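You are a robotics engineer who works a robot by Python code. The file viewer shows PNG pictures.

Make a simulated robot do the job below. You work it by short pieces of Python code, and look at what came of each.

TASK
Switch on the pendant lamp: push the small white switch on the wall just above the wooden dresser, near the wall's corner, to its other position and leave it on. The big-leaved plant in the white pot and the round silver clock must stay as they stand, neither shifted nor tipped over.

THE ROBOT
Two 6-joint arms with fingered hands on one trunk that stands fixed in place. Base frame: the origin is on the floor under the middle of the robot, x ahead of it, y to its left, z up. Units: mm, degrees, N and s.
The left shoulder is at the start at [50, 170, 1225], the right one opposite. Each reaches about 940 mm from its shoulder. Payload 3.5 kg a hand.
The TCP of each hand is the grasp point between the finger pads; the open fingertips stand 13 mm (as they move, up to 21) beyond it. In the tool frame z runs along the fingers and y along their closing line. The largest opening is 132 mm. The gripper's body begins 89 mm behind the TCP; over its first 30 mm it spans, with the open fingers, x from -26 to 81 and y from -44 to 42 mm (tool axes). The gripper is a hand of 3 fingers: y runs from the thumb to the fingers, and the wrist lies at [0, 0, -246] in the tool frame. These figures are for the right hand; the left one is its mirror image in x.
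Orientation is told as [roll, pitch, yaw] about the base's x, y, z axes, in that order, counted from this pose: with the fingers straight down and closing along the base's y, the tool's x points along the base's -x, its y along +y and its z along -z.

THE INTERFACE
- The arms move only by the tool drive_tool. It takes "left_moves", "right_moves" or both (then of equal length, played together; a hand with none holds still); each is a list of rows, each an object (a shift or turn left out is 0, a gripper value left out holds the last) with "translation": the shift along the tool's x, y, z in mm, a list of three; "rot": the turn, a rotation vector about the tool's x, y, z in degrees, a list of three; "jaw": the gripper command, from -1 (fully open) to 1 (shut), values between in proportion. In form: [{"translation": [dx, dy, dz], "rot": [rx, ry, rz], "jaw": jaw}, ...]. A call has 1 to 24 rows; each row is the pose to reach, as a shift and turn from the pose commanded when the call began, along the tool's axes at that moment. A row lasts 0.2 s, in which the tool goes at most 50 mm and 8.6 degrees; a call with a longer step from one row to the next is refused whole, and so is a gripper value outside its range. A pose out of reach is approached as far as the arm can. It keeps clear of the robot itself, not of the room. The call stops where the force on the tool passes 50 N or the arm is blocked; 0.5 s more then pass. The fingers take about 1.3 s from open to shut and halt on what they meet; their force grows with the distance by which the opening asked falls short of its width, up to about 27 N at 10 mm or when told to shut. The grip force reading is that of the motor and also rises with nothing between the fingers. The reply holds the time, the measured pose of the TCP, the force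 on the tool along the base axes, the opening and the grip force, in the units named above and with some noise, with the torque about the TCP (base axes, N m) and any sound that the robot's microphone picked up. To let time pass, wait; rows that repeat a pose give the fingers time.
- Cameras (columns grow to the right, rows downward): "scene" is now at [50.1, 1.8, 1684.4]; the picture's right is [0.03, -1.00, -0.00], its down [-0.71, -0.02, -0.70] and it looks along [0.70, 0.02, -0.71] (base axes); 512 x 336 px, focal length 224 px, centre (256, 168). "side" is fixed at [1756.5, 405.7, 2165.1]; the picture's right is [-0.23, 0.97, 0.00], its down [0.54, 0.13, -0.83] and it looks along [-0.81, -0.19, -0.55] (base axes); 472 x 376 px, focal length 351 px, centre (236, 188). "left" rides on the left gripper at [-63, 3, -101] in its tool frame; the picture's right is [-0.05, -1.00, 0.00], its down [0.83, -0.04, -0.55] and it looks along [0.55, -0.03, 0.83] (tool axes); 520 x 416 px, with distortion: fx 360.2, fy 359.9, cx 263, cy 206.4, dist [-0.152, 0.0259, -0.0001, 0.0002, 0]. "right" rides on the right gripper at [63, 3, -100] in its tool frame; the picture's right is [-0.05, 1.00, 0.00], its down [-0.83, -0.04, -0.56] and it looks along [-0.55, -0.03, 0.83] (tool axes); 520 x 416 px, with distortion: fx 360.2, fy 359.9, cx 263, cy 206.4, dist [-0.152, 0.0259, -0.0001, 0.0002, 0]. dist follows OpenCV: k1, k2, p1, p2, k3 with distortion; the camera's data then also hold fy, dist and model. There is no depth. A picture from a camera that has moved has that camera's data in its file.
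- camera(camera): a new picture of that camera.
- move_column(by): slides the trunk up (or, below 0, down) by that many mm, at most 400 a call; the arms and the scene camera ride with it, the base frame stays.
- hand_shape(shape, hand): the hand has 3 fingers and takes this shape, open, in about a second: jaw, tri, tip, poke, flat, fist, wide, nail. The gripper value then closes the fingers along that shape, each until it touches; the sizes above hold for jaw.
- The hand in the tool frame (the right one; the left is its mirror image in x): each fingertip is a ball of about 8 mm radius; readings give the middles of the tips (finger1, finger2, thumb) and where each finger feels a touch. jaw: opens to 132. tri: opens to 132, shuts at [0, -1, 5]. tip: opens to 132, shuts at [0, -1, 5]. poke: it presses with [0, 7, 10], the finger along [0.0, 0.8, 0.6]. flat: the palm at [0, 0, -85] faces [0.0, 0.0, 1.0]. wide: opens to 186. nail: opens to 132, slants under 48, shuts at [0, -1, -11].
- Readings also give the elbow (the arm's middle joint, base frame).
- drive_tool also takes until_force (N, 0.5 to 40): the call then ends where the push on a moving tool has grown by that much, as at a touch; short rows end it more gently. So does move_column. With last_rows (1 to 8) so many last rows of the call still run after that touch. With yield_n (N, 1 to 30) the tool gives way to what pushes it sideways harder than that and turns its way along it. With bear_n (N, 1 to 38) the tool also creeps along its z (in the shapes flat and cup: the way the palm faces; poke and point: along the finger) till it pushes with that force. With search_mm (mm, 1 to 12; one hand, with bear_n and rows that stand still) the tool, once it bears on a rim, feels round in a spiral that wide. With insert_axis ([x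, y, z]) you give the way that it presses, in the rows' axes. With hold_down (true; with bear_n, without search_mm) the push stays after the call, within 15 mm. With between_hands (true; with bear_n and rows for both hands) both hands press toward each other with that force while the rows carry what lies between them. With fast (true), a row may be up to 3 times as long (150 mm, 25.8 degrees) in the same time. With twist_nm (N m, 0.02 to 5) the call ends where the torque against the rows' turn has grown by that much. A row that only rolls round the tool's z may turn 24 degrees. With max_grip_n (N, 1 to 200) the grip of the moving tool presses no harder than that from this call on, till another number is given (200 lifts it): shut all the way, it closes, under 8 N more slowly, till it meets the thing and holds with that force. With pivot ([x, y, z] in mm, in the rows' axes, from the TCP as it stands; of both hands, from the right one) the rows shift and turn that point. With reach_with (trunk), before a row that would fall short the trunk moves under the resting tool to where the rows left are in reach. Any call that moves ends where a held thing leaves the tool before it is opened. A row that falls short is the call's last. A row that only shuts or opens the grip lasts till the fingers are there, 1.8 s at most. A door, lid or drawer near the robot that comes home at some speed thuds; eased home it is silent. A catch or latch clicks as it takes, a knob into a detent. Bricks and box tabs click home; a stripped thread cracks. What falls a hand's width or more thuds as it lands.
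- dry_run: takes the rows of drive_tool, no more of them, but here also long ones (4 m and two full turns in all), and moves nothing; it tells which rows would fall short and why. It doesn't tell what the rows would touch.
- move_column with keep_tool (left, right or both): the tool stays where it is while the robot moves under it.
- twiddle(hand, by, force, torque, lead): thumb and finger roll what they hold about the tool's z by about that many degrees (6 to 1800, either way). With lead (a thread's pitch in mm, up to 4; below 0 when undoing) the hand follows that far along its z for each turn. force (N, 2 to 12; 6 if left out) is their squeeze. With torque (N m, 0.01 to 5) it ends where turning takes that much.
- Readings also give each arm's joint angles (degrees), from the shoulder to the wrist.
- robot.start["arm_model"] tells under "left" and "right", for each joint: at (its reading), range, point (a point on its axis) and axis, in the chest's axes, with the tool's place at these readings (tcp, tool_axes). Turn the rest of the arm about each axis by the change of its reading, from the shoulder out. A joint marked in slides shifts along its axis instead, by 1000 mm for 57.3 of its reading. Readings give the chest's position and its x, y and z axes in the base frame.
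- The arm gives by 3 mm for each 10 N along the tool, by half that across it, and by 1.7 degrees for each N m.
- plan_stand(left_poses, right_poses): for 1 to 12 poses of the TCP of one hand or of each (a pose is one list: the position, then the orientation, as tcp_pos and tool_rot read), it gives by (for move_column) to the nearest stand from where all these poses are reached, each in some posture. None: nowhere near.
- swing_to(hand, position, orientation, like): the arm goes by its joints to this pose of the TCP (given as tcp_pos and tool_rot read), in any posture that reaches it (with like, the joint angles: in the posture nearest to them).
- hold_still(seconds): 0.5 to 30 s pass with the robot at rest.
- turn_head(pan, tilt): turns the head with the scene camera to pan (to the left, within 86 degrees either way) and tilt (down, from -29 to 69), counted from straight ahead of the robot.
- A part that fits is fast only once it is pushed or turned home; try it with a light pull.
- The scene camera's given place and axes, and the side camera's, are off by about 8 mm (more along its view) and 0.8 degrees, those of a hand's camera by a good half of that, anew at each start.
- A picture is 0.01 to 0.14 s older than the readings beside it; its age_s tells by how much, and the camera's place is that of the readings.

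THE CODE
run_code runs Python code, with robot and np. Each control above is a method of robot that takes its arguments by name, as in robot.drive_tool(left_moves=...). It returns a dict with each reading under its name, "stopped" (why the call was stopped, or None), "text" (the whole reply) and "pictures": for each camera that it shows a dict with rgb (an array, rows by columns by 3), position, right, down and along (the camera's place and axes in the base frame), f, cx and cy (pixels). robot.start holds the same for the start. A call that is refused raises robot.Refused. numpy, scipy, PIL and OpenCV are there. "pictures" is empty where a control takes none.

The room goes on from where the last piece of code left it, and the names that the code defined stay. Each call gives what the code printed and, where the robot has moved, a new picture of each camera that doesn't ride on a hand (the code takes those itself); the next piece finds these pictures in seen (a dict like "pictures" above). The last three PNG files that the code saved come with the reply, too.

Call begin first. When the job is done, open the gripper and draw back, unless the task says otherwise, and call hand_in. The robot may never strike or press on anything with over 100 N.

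Request:
begin()

```text
The code runs in /workdir/runs/start0.
time: 0.0
left_tcp_pos: [611.6, 151.0, 1191.8]
left_tool_rot: [0.0, 0.1, -0.1]
left_ft_force: [-0.3, -0.1, -0.1]
left_wrist_torque: [0.01, -0.03, 0.02]
left_gripper_width: 131.8
left_grip_force: 0.1
left_shape: jaw
left_fingertips: [[-11.4, 74.0, 5.6], [12.1, 73.4, 4.0], [0.0, -75.1, 4.2]]
left_joint angles: [-1.9, 110.5, 0.0, 10.3, 0.0, -110.5, 91.9]
left_elbow: [513.9, 155.2, 1402.6]
right_tcp_pos: [531.7, -410.0, 1235.0]
right_tool_rot: [-0.1, -0.2, 0.0]
right_ft_force: [0.0, -0.4, -0.3]
right_wrist_torque: [0.01, -0.01, 0.02]
right_gripper_width: 131.9
right_grip_force: 0.0
right_shape: jaw
right_fingertips: [[11.6, 74.4, 5.4], [-12.0, 73.8, 5.2], [-0.1, -75.5, 3.9]]
right_joint angles: [26.6, 115.3, 0.0, 9.9, 0.0, -115.0, -116.6]
right_elbow: [447.0, -368.9, 1433.3]
trunk travel left (down, up): [-710.0, 0.0]
chest position: [1.7, 0.4, 1228.6]
chest axes: [[1.0, 0.0, -0.001], [0.0, 1.0, 0.0003], [0.001, -0.0003, 1.0]]
head pan, tilt: [1.5, 45.3]
at 0 s; pictures: scene, side
```

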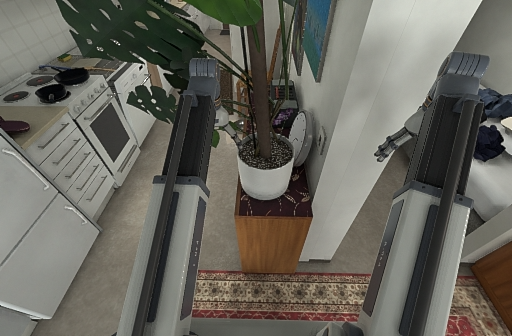

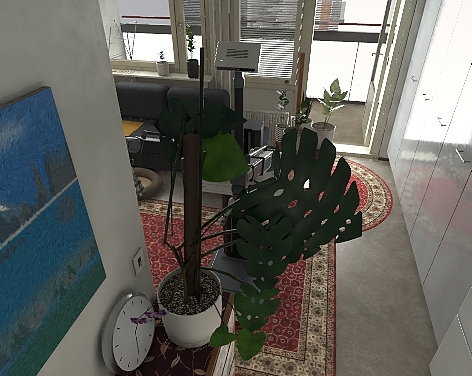

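```python
from PIL import Image
import cv2, json
def save(p,name,scale=2,crop=None):
    im=Image.fromarray(p['rgb'].astype(np.uint8))
    if crop: im=im.crop(crop)
    im=im.resize((int(im.width*scale),int(im.height*scale)),Image.LANCZOS)
    im.save(name)
print(robot.start.keys())
print(robot.start['arm_model'])
P={}
for c in ['scene','side','left','right']:
    r=robot.camera(camera=c)
    P[c]=r['pictures'][c]
    print(c,{k:v for k,v in P[c].items() if k!='rgb'})
save(P['scene'],'a.png',3)
save(P['side'],'b.png',3)
save(P['right'],'c.png',2)
```

```text
dict_keys(['stopped', 'text', 'time', 'left_tcp_pos', 'left_tool_rot', 'left_ft_force', 'left_wrist_torque', 'left_gripper_width', 'left_grip_force', 'left_shape', 'left_fingertips', 'left_joint angles', 'left_elbow', 'right_tcp_pos', 'right_tool_rot', 'right_ft_force', 'right_wrist_torque', 'right_gripper_width', 'right_grip_force', 'right_shape', 'right_fingertips', 'right_joint angles', 'right_elbow', 'trunk travel left (down, up)', 'chest position', 'chest axes', 'head pan, tilt', 'pictures', 'arm_model'])
{'left': {'at': [-1.88, 110.52, 0.0, 10.32, 0.0, -110.52, 91.88], 'range': [[-107.0, 107.0], [38.0, 138.0], [0.0, 0.0], [0.0, 16.0], [-164.0, 164.0], [-115.0, 115.0], [-172.0, 172.0]], 'point': [[48.9, 170.3, -133.3], [48.8, 170.4, -3.3], [329.5, 161.2, 102.2], [516.8, 155.0, 172.5], [516.8, 155.0, 172.5], [610.4, 152.0, 207.7], [610.4, 151.9, 142.7]], 'axis': [[-0.001, 0.0003, 1.0], [-0.0329, -0.9995, 0.0003], [0.0, 0.0, 0.0], [0.9357, -0.0307, 0.3515], [-0.9357, 0.0307, -0.3515], [-0.0329, -0.9995, 0.0002], [-0.001, 0.0003, 1.0]], 'slides': [False, False, False, True, False, False, False], 'tcp': [610.6, 151.9, -38.7], 'tool_axes': [[-1.0, 0.0, -0.001], [0.0, 1.0, -0.0003], [0.001, -0.0003, -1.0]]}, 'right':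 {'at': [26.58, 115.27, 0.0, 9.85, 0.0, -114.97, -116.57], 'range': [[-107.0, 107.0], [38.0, 138.0], [0.0, 0.0], [0.0, 16.0], [-164.0, 164.0], [-115.0, 115.0], [-172.0, 172.0]], 'point': [[48.9, -169.7, -133.1], [48.8, -169.6, -3.1], [291.3, -290.9, 125.2], [446.5, -368.6, 207.3], [446.5, -368.6, 207.3], [527.3, -409.0, 250.1], [527.7, -409.2, 185.1]], 'axis': [[0.001, -0.0003, -1.0], [-0.4474, -0.8943, -0.0001], [0.0, 0.0, 0.0], [0.8083, -0.4044, 0.4278], [0.8083, -0.4044, 0.4278], [-0.4474, -0.8943, -0.0001], [0.0056, -0.0027, -1.0]], 'slides': [False, False, False, True, False, False, False], 'tcp': [528.7, -409.7, 3.7], 'tool_axes': [[-1.0, 0.0001, -0.0056], [0.0001, 1.0, -0.0027], [0.0056, -0.0027, -1.0]]}}
scene {'position': array([  50.1,    1.8, 1684.4]), 'right': array([ 2.580e-02, -9.997e-01, -3.000e-04]), 'down': array([-0.7109, -0.0181, -0.7031]), 'along': array([ 0.7028,  0.0184, -0.7111]), 'f': 224.1, 'cx': 256.0, 'cy': 168.0, 'age_s': 0.025}
side {'position': array([1756.5,  405.7, 2165.1]), 'right': array([-0.2287,  0.9735,  0.    ]), 'down': array([ 0.5393,  0.1267, -0.8325]), 'along': array([-0.8105, -0.1904, -0.554 ]), 'f': 351.0, 'cx': 236.0, 'cy': 188.0, 'age_s': 0.073}
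left {'position': array([ 676.4,  154.1, 1290.2]), 'right': array([ 5.040e-02, -9.987e-01, -5.000e-04]), 'down': array([-0.8304, -0.0421,  0.5556]), 'along': array([-0.555 , -0.0275, -0.8314]), 'f': 360.2, 'cx': 263.0, 'cy': 206.4, 'fy': 359.9, 'dist': array([-1.52e-01,  2.59e-02, -1.00e-04,  2.00e-04,  0.00e+00]), 'model': 'radial', 'age_s': 0.043}
right {'position': array([ 468.1, -407.4, 1333.5]), 'right': array([ 0.0515,  0.9986, -0.0018]), 'down': array([ 0.8294, -0.0418,  0.5572]), 'along': array([ 0.5564, -0.0302, -0.8303]), 'f': 360.2, 'cx': 263.0, 'cy': 206.4, 'fy': 359.9, 'dist': array([-1.52e-01,  2.59e-02, -1.00e-04,  2.00e-04,  0.00e+00]), 'model': 'radial', 'age_s': 0.027}
at 0 s; pictures: a.png, b.png, c.png
```

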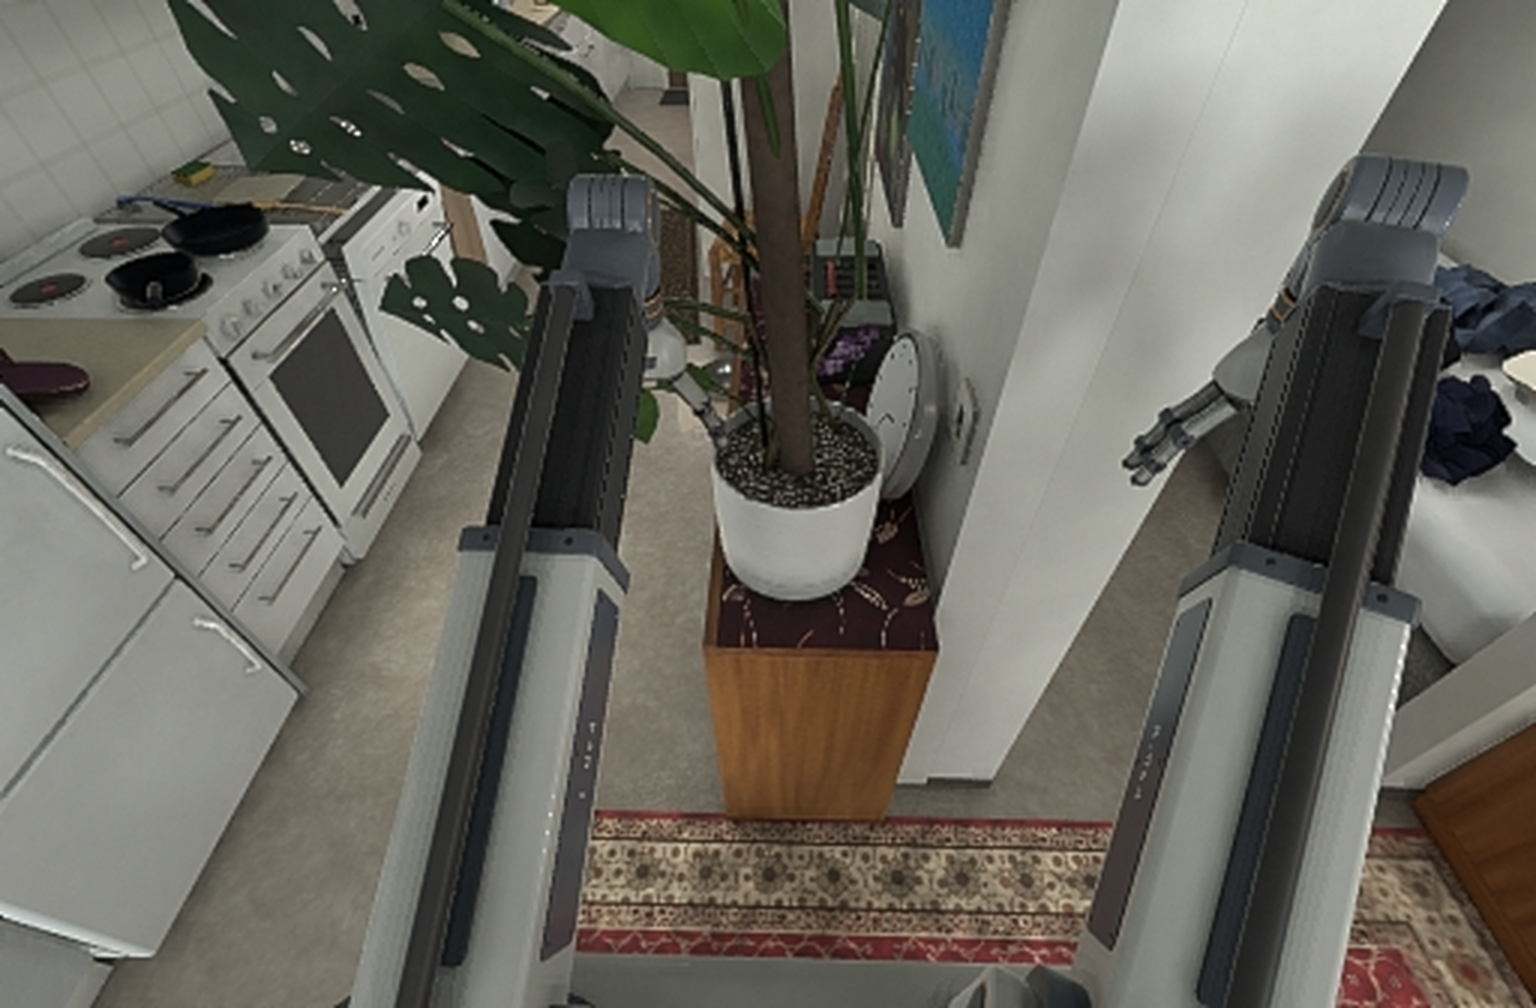

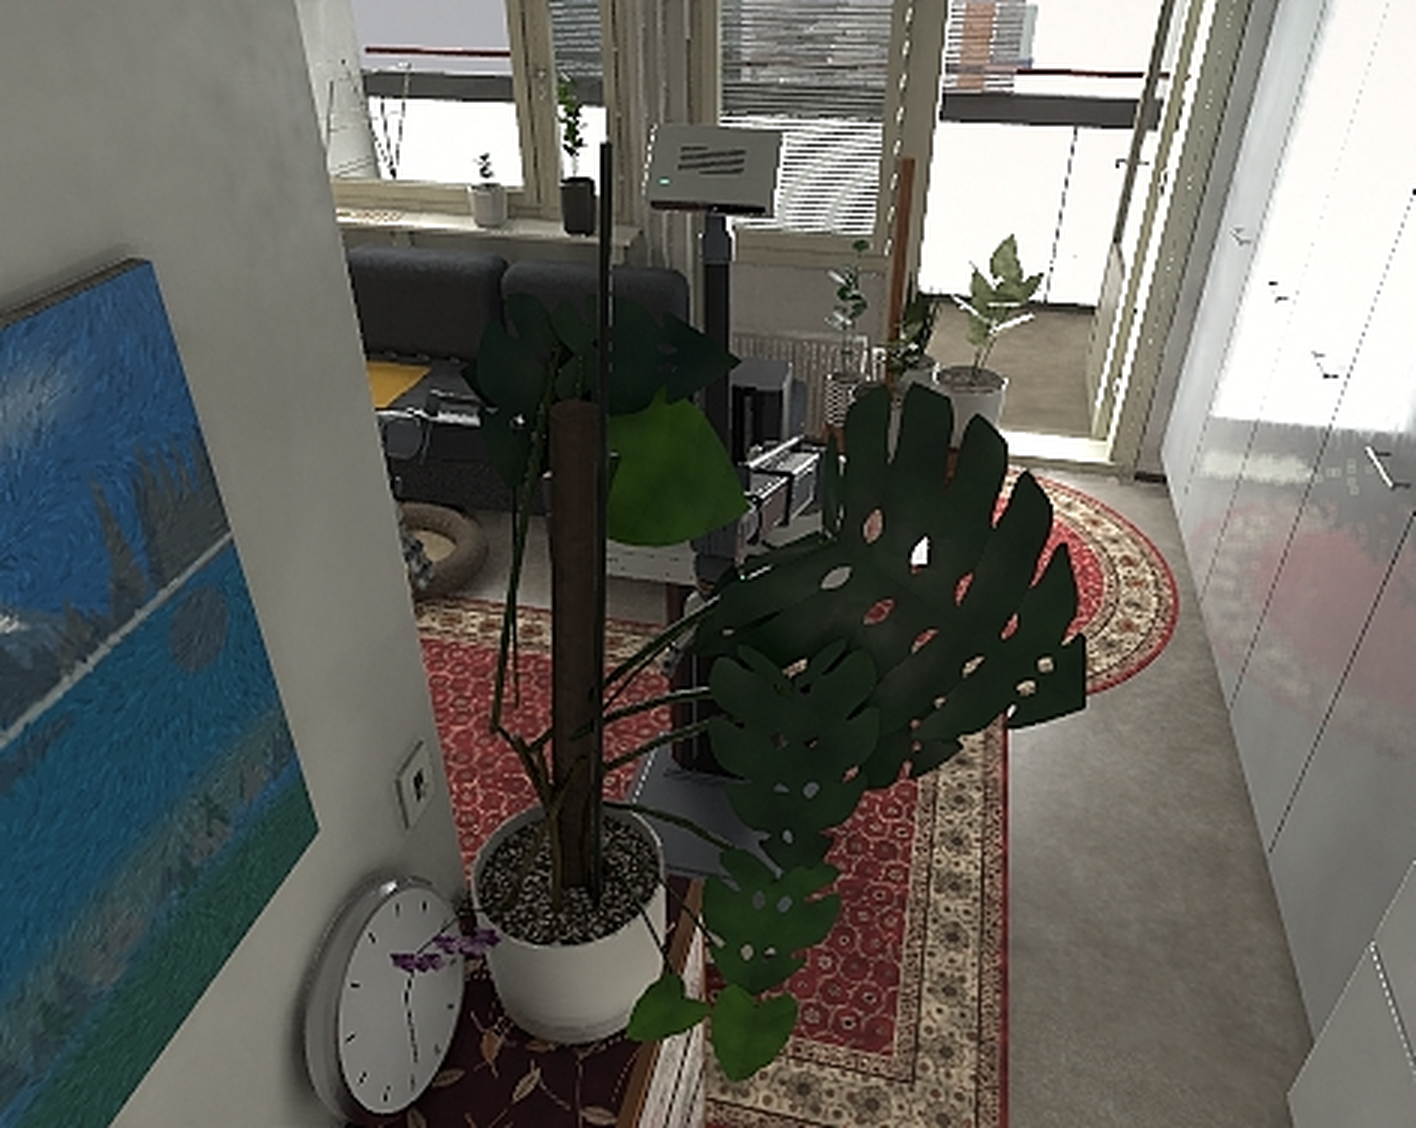

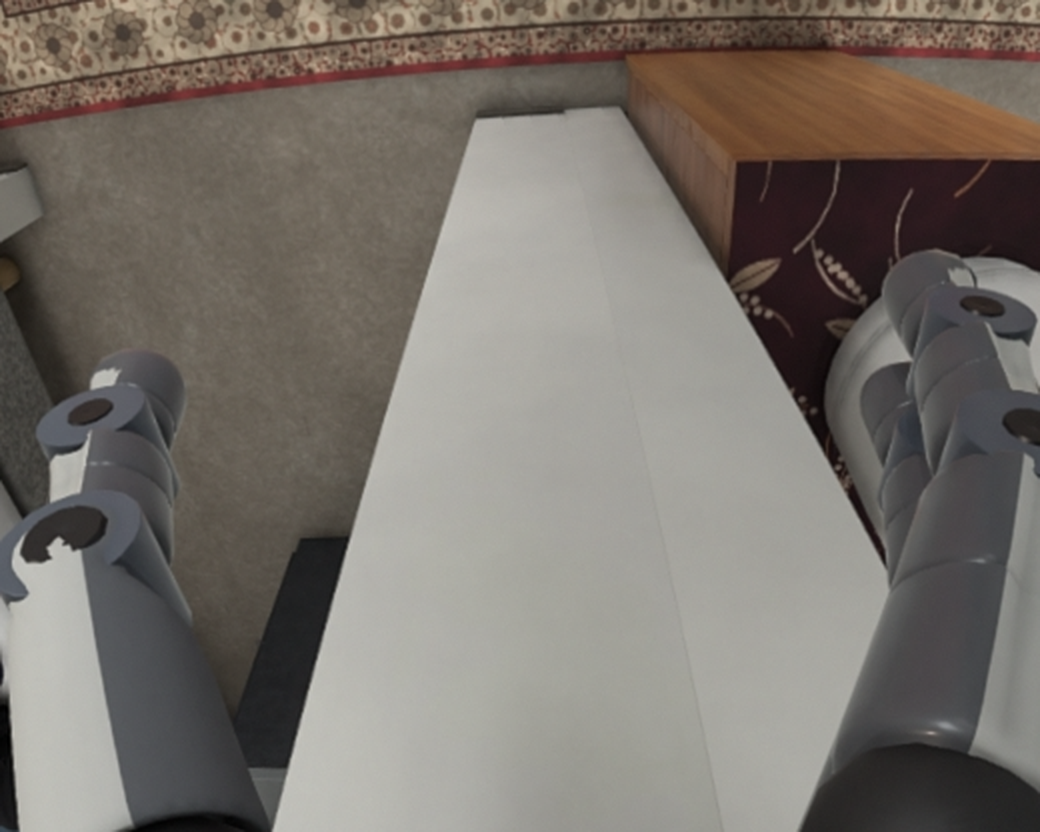

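```python
save(P['scene'],'a.png',10,(270,90,360,190))
save(P['side'],'b.png',10,(100,220,200,320))
save(P['left'],'c.png',2)
def ray(p,u,v):
    if 'dist' in p:
        K=np.array([[p['f'],0,p['cx']],[0,p['fy'],p['cy']],[0,0,1]])
        x,y=cv2.undistortPointsIter(np.array([[[u,v]]],float),K,np.array(p['dist']),None,None,(3,100,1e-9))[0,0]
    else:
        x,y=(u-p['cx'])/p['f'],(v-p['cy'])/p['f']
    d=x*np.array(p['right'])+y*np.array(p['down'])+np.array(p['along'])
    return np.array(p['position']),d/np.linalg.norm(d)
def tri(*obs):
    A=np.zeros((3,3));b=np.zeros(3);R=[]
    for p,u,v in obs:
        o,d=ray(p,u,v);M=np.eye(3)-np.outer(d,d);A+=M;b+=M@o;R.append((o,M))
    X=np.linalg.solve(A,b)
    return X.round(1),[round(float(np.linalg.norm(M@(X-o))),1) for o,M in R]
def onplane(p,u,v,ax,val):
    o,d=ray(p,u,v);t=(val-o[ax])/d[ax];return (o+t*d).round(1)
def proj(p,X):
    d=np.array(X,float)-p['position'];x=d@p['right']/(d@p['along']);y=d@p['down']/(d@p['along'])
    if 'dist' in p:
        r2=x*x+y*y;k=1+p['dist'][0]*r2+p['dist'][1]*r2*r2;x*=k;y*=k
    return (round(p['cx']+p['f']*x,1),round(p['cy']+p.get('fy',p['f'])*y,1))
print('switch',tri((P['scene'],321,140),(P['side'],139,261)))
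print('dresser corner',tri((P['scene'],937/3,652/3),(P['right'],735/2,160/2)))
print('wall floor',onplane(P['scene'],992/3,780/3,2,0),onplane(P['right'],476/2,118/2,2,0),onplane(P['right'],622/2,107/2,2,0))
print('pot center',tri((P['scene'],797/3,455/3),(P['side'],568/3,872/3)))
```

```text
switch (array([ 811.1, -247.1, 1086.2]), [8.8, 8.8])
dresser corner (array([ 620.6, -249.6,  778.2]), [8.0, 8.0])
wall floor [ 756.9 -540.9    0. ] [ 723.3 -512.4    0. ] [ 716.2 -251.8    0. ]
pot center (array([840.8, -16.8, 991.8]), [6.2, 6.2])
at 0 s; pictures: a.png, b.png, c.png
```

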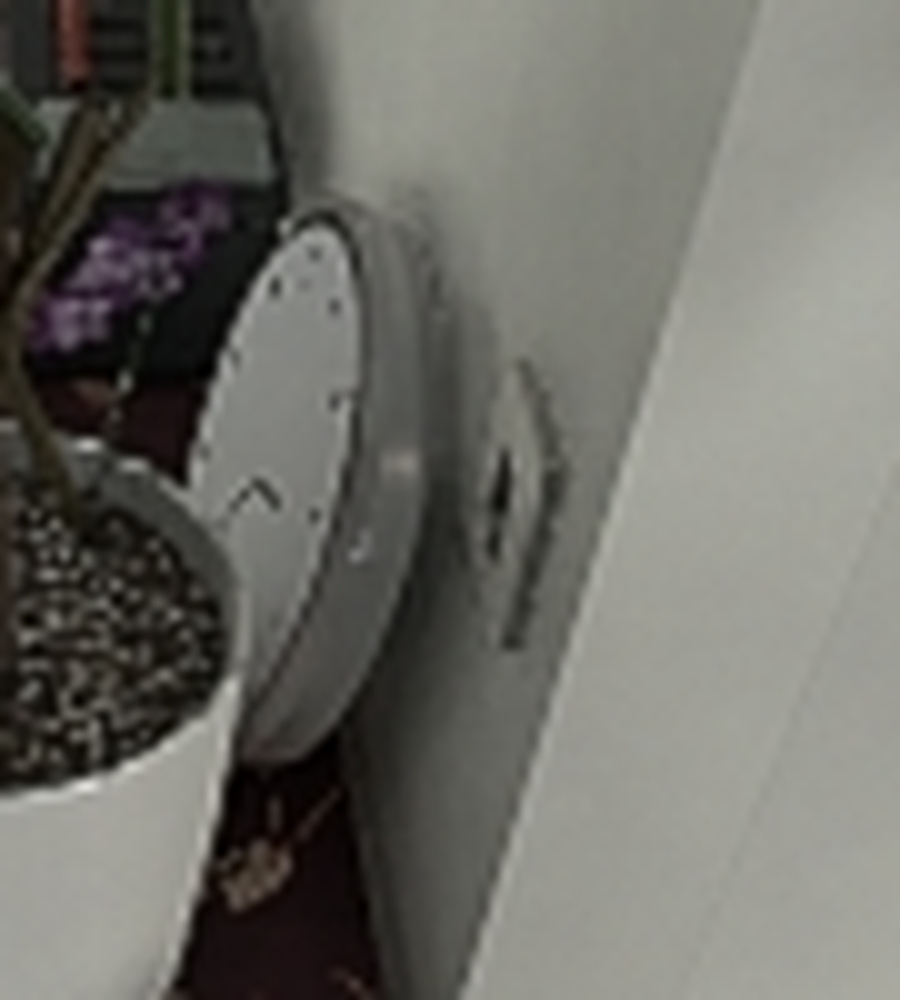

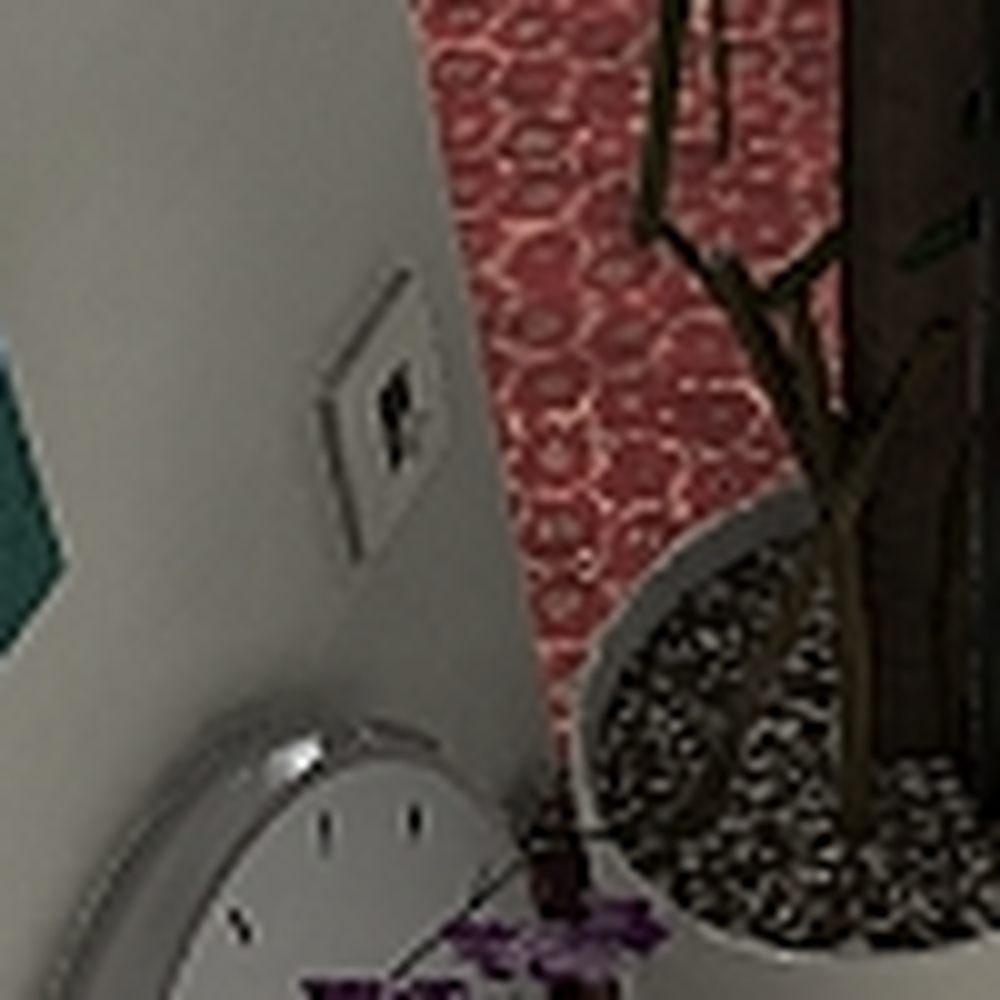

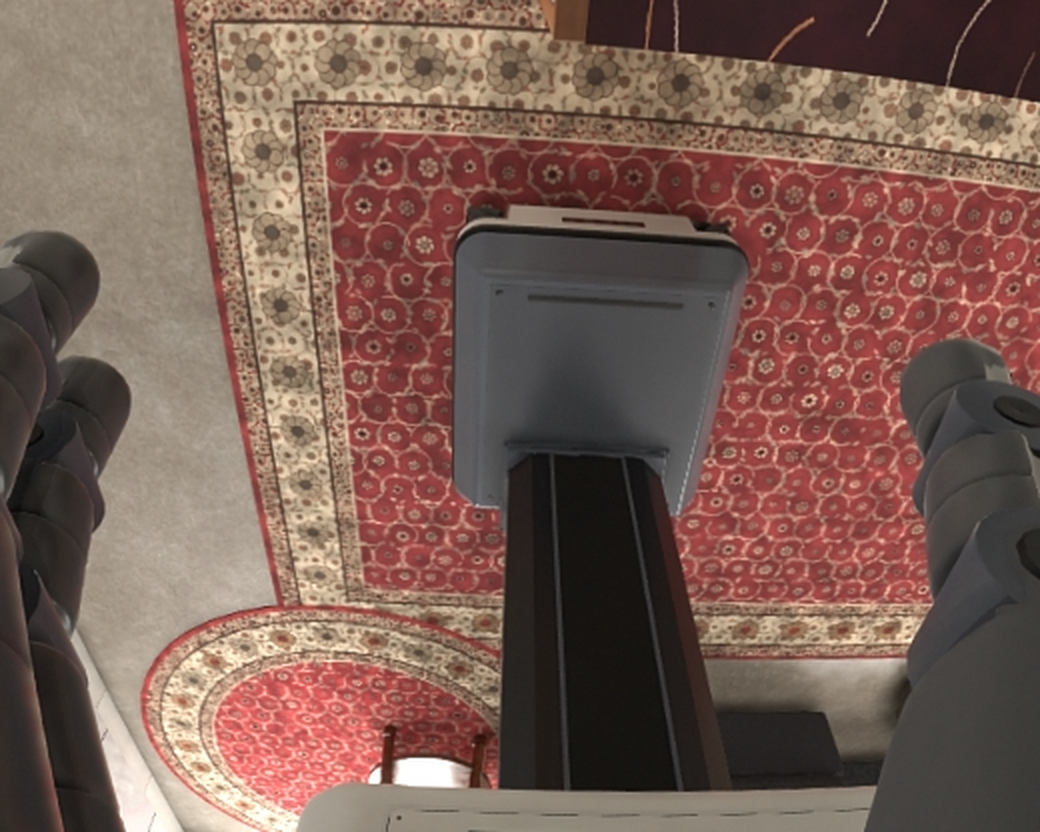

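```python
H={}
for i,(pan,tilt) in enumerate([(0,0),(70,-5),(-70,-5)]):
    r=robot.turn_head(pan=pan,tilt=tilt)
    H[i]=robot.camera(camera='scene')['pictures']['scene']
    save(H[i],'abc'[i]+'.png',2.5)
r=robot.turn_head(pan=-10,tilt=35)
print(r['text'])
```

```text
time: 7.7
left_tcp_pos: [613.6, 151.1, 1194.0]
left_tool_rot: [0.0, 0.1, -0.1]
left_ft_force: [0.8, 0.6, 0.1]
left_wrist_torque: [0.01, 0.0, 0.0]
left_gripper_width: 131.8
left_grip_force: 0.2
left_shape: jaw
left_fingertips: [[-11.4, 74.0, 5.6], [12.1, 73.4, 4.0], [0.0, -75.1, 4.2]]
left_joint angles: [-1.9, 110.7, 0.0, 10.4, 0.0, -110.7, 91.9]
left_elbow: [518.4, 153.5, 1404.1]
right_tcp_pos: [531.4, -410.5, 1234.8]
right_tool_rot: [-0.1, -0.2, 0.0]
right_ft_force: [-0.8, 0.6, -0.3]
right_wrist_torque: [-0.01, -0.03, -0.04]
right_gripper_width: 131.9
right_grip_force: 0.2
right_shape: jaw
right_fingertips: [[11.6, 74.4, 5.4], [-12.0, 73.8, 5.2], [-0.1, -75.5, 3.9]]
right_joint angles: [26.5, 115.4, 0.0, 9.9, 0.0, -115.2, -116.5]
right_elbow: [449.8, -369.3, 1436.1]
trunk travel left (down, up): [-710.0, 0.0]
chest position: [1.7, 0.4, 1228.6]
chest axes: [[1.0, 0.0, -0.001], [0.0, 1.0, 0.0003], [0.001, -0.0003, 1.0]]
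head pan, tilt: [-10.0, 35.0]
at 8 s; pictures: scene, side, a.png, b.png, c.png
```

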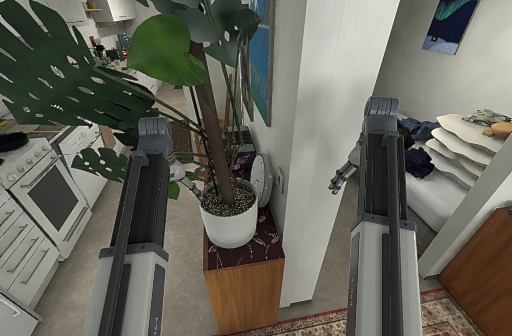

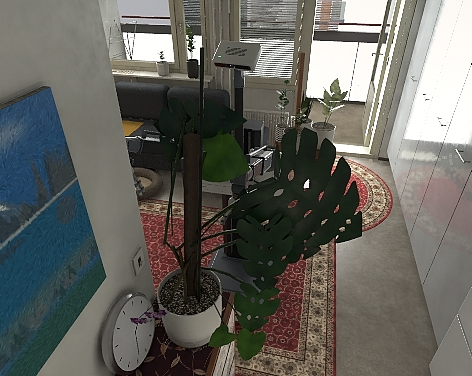

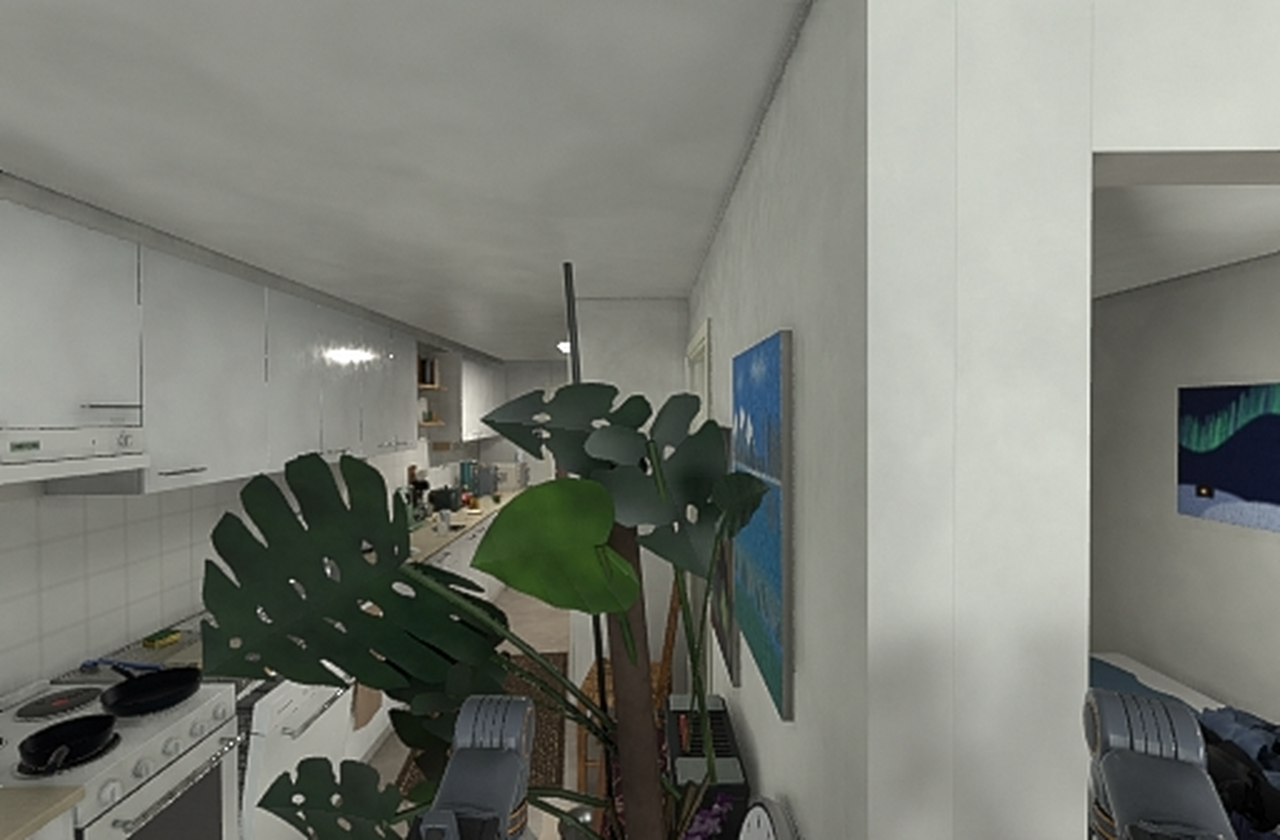

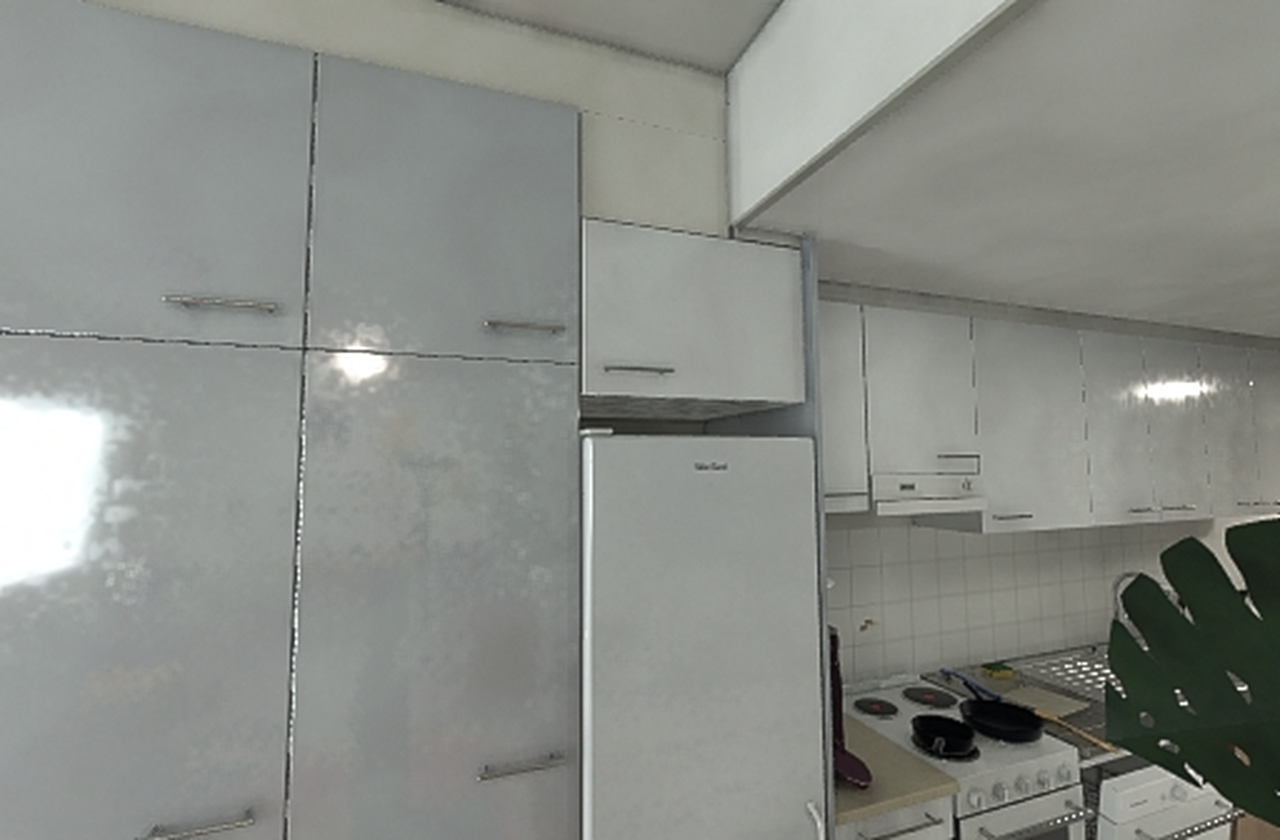

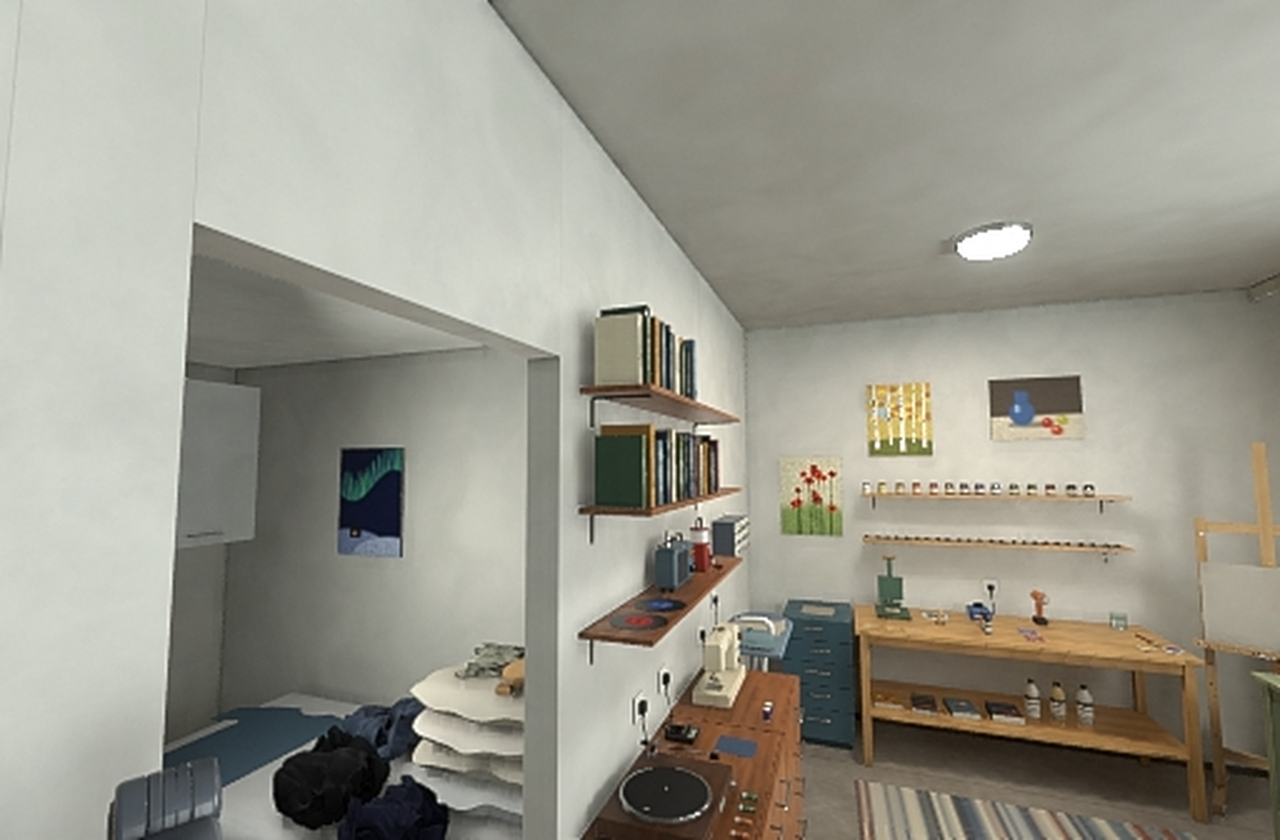

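```python
from scipy.spatial.transform import Rotation as Rot
R0=np.diag([-1.,1,-1])
def toR(rpy): return Rot.from_euler('xyz',rpy,degrees=True).as_matrix()@R0
def toRPY(R): return Rot.from_matrix(R@R0.T).as_euler('xyz',degrees=True)
last=r
def cur():
    return np.array(last['right_tcp_pos'],float),toR(last['right_tool_rot'])
def show(r):
    print('stopped',r['stopped'],'| t',r['time'])
    for k in ['right_tcp_pos','right_tool_rot','right_ft_force','right_wrist_torque','right_fingertips','right_joint angles','left_tcp_pos','left_ft_force']:
        print('  ',k,r.get(k))
    for k in r:
        if k not in robot.start: print('  +',k,r[k])
def mkrows(p,R,step=25,ang=5):
    p0,Rc=cur()
    dp=Rc.T@(np.array(p,float)-p0); rv=Rot.from_matrix(Rc.T@R).as_rotvec(degrees=True)
    n=int(max(1,np.ceil(np.linalg.norm(dp)/step),np.ceil(np.linalg.norm(rv)/ang)))
    assert n<=24,n
    return [{'translation':(dp*i/n).tolist(),'rot':(rv*i/n).tolist()} for i in range(1,n+1)]
def goto(p,R=None,step=25,ang=5,**kw):
    global last
    if R is None: R=cur()[1]
    last=robot.drive_tool(right_moves=mkrows(p,R,step,ang),**kw)
    show(last); return last
def orient(yaw,down):
    y,d=np.radians([yaw,down])
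    z=np.array([np.cos(y)*np.cos(d),np.sin(y)*np.cos(d),-np.sin(d)])
    x=np.array([-np.sin(y),np.cos(y),0]); 
    return np.stack([x,np.cross(z,x),z],1)
last=robot.hand_shape(shape='poke',hand='right'); show(last)
rows=mkrows([450,-170,1180],orient(0,90))
print(robot.dry_run(right_moves=rows)['text'])
save(robot.camera(camera='right')['pictures']['right'],'a.png',2)
```

```text
stopped None | t 9.3
   right_tcp_pos [531.4, -410.5, 1234.9]
   right_tool_rot [-0.1, -0.2, 0.0]
   right_ft_force [0.7, -0.1, -0.6]
   right_wrist_torque [0.0, 0.03, 0.0]
   right_fingertips [[11.7, 15.7, -17.6], [-12.0, 14.6, -16.5], [0.8, 26.0, -12.7]]
   right_joint angles [26.5, 115.4, 0.0, 9.9, 0.0, -115.2, -116.5]
   left_tcp_pos [613.6, 151.1, 1194.0]
   left_ft_force [-0.2, 0.2, 0.0]
right hand would fall short: row 7, 8, 9, 10, 11, 12, 13, 14, 15, 16, 17, 18, 19 (row 7: joint 5 at its end (1 is at the shoulder); short by 15.0 mm and 5.0 degrees; no clear posture reaches the last pose from here; with reach_with the robot looks for a place from which the rows are in reach)
right fingertips at the last pose, as now bent (base frame): [[464.0, -158.0, 1196.0], [464.0, -182.0, 1196.0], [475.0, -170.0, 1191.0]]
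at 9 s; pictures: scene, side, a.png
```

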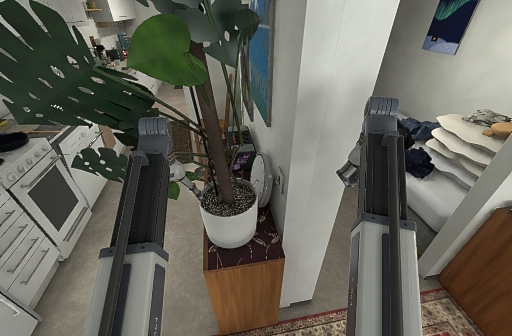

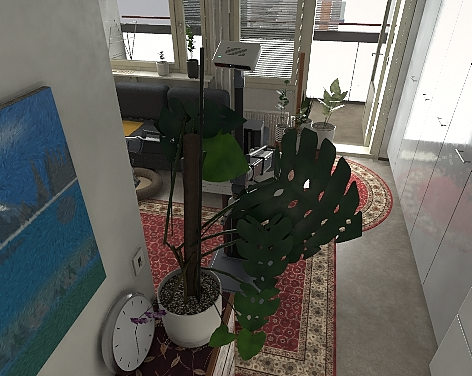

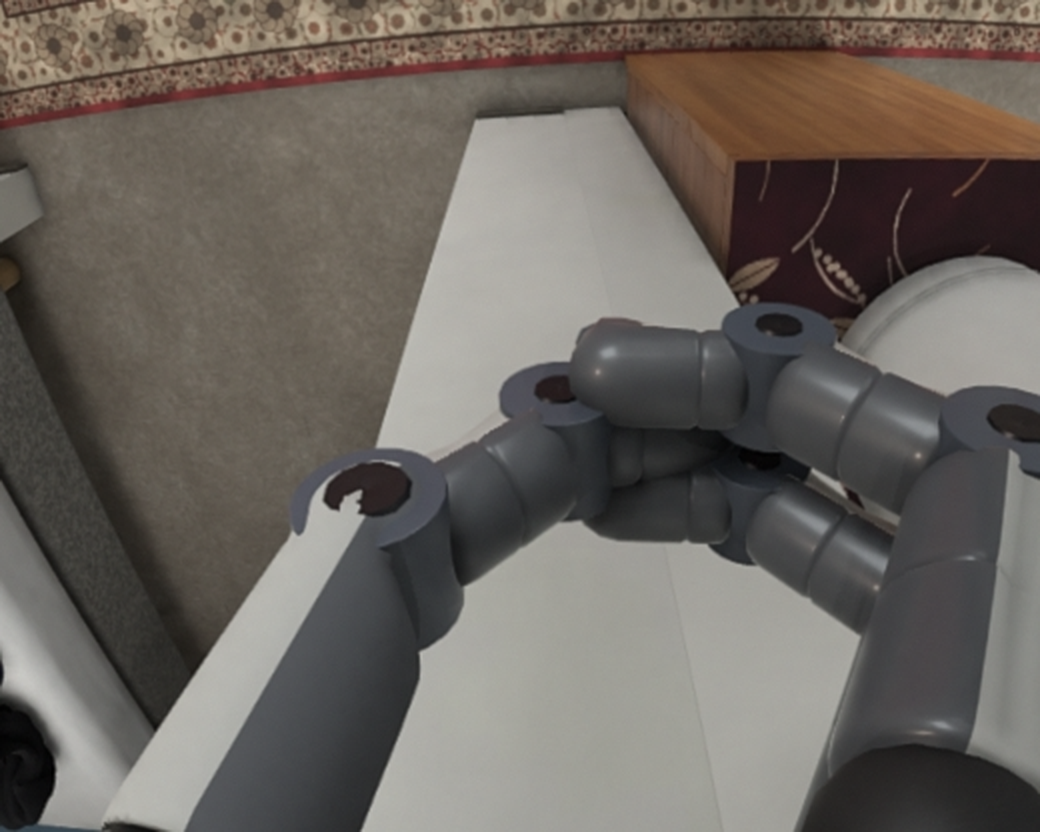

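```python
last=robot.hold_still(seconds=1.5); print(last['text'])
save(robot.camera(camera='right')['pictures']['right'],'a.png',2)
```

```text
time: 10.8
left_tcp_pos: [613.6, 151.1, 1194.0]
left_tool_rot: [0.0, 0.1, -0.1]
left_ft_force: [0.4, -0.1, 0.5]
left_mean force: [-0.05, 0.0, 0.14]
left_wrist_torque: [0.0, -0.01, 0.03]
left_gripper_width: 131.8
left_grip_force: 0.1
left_shape: jaw
left_fingertips: [[-11.4, 74.0, 5.6], [12.1, 73.4, 4.0], [0.0, -75.1, 4.2]]
left_joint angles: [-1.9, 110.7, 0.0, 10.4, 0.0, -110.7, 91.9]
left_elbow: [518.4, 153.5, 1404.1]
right_tcp_pos: [531.5, -410.5, 1234.8]
right_tool_rot: [-0.1, -0.2, 0.0]
right_ft_force: [0.0, 1.4, 0.8]
right_mean force: [-0.05, -0.05, -0.17]
right_wrist_torque: [0.02, -0.04, 0.03]
right_gripper_width: 0.3
right_grip_force: 0.1
right_shape: poke
right_fingertips: [[11.8, 16.5, -19.8], [-12.1, 15.8, -20.0], [-0.3, 26.4, -16.6]]
right_joint angles: [26.5, 115.4, 0.0, 9.9, 0.0, -115.2, -116.5]
right_elbow: [449.8, -369.3, 1436.1]
trunk travel left (down, up): [-710.0, 0.0]
chest position: [1.7, 0.4, 1228.5]
chest axes: [[1.0, 0.0, -0.001], [0.0, 1.0, 0.0003], [0.001, -0.0003, 1.0]]
head pan, tilt: [-10.0, 35.0]
at 11 s; pictures: scene, side, a.png
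```

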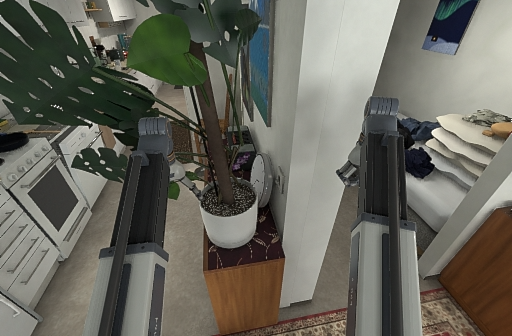

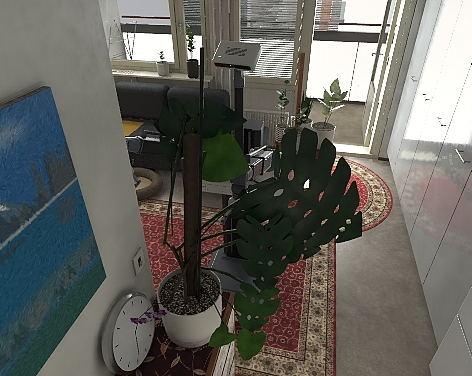

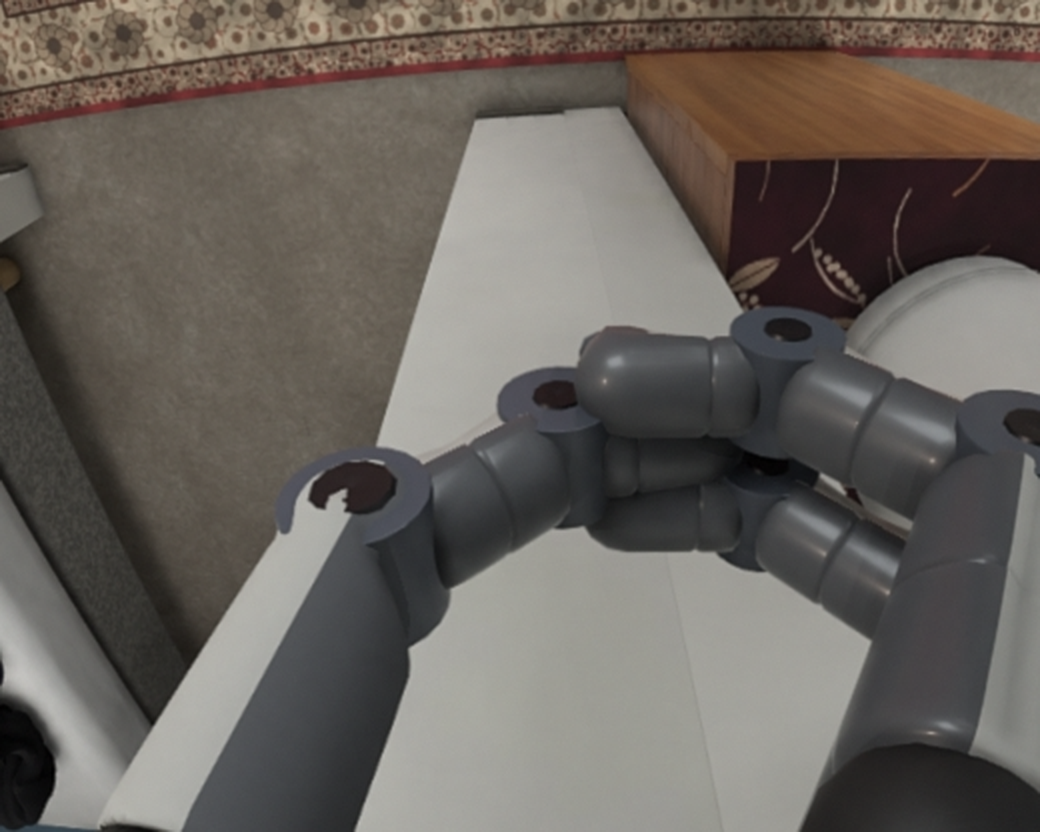

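```python
last=robot.drive_tool(right_moves=[{'jaw':-1}]*5); print(last['right_fingertips'],last['right_gripper_width'],last['right_shape'])
a=robot.camera(camera='right')['pictures']['right']
last=robot.drive_tool(right_moves=[{'jaw':1}]*5); print(last['right_fingertips'],last['right_gripper_width'],last['right_shape'])
b=robot.camera(camera='right')['pictures']['right']
last=robot.hand_shape(shape='jaw',hand='right'); print(last['right_fingertips'],last['right_gripper_width'],last['right_shape'])
last=robot.drive_tool(right_moves=[{'jaw':0.3}]*5); print(last['right_fingertips'],last['right_gripper_width'],last['right_shape'])
c=robot.camera(camera='right')['pictures']['right']
Image.fromarray(np.hstack([a['rgb'],b['rgb'],c['rgb']]).astype(np.uint8)).save('a.png')
```

```text
[[11.8, 16.5, -19.8], [-12.1, 15.8, -20.0], [-0.3, 26.4, -16.6]] 0.3 poke
[[11.8, 16.5, -19.8], [-12.1, 15.8, -20.0], [-0.3, 26.4, -16.6]] 0.3 poke
[[11.9, 67.8, 6.3], [-12.5, 69.4, 5.3], [0.2, -68.6, 7.2]] 129.3 jaw
[[12.4, 30.8, 6.1], [-12.6, 31.0, 5.1], [0.3, -31.8, 4.8]] 46.0 jaw
at 17 s; pictures: scene, side, a.png
```

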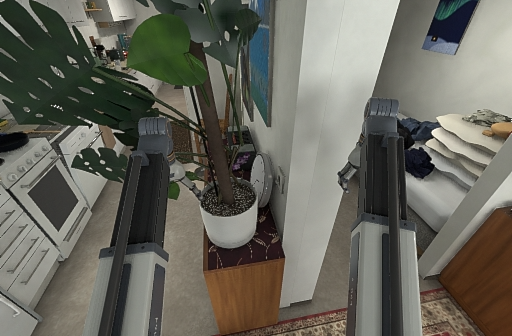

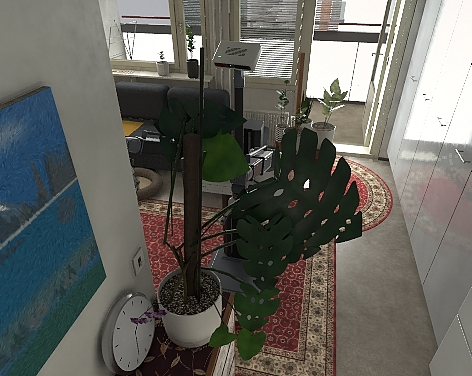

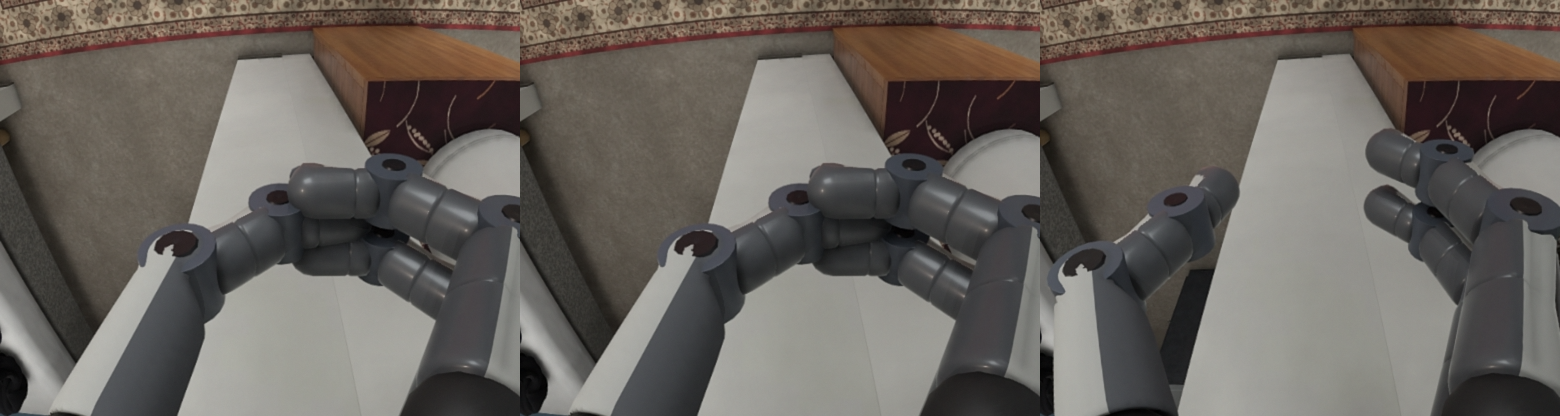

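```python
rows=mkrows([560,-200,1200],orient(0,70))
t=robot.dry_run(right_moves=rows)['text'];print(t)
if 'fall short' not in t or 'no row' in t.lower():
    goto([560,-200,1200],orient(0,70))
    rows=mkrows([670,-170,1130],orient(-15,35))
    print(robot.dry_run(right_moves=rows)['text'])
    V1=robot.camera(camera='right')['pictures']['right'];save(V1,'a.png',2)
```

```text
every row is in reach
right fingertips at the last pose, as now bent (base frame): [[591.0, -189.0, 1206.0], [591.0, -213.0, 1206.0], [532.0, -201.0, 1186.0]]
stopped None | t 21.5
   right_tcp_pos [560.1, -201.2, 1201.8]
   right_tool_rot [20.0, -0.1, -89.9]
   right_ft_force [0.3, 0.2, 0.5]
   right_wrist_torque [-0.04, -0.03, 0.04]
   right_fingertips [[12.4, 30.8, 6.1], [-12.6, 31.0, 5.1], [0.3, -31.8, 4.8]]
   right_joint angles [4.2, 115.7, 0.0, 3.0, 1.5, -95.8, -4.0]
   left_tcp_pos [613.6, 151.5, 1193.9]
   left_ft_force [0.2, 0.5, 0.1]
  + right joints allow a turn about the tool's z of [170.0, -160.0]
every row is in reach
right fingertips at the last pose, as now bent (base frame): [[695.0, -164.0, 1151.0], [688.0, -187.0, 1151.0], [656.0, -166.0, 1100.0]]
at 22 s; pictures: scene, side, a.png
```

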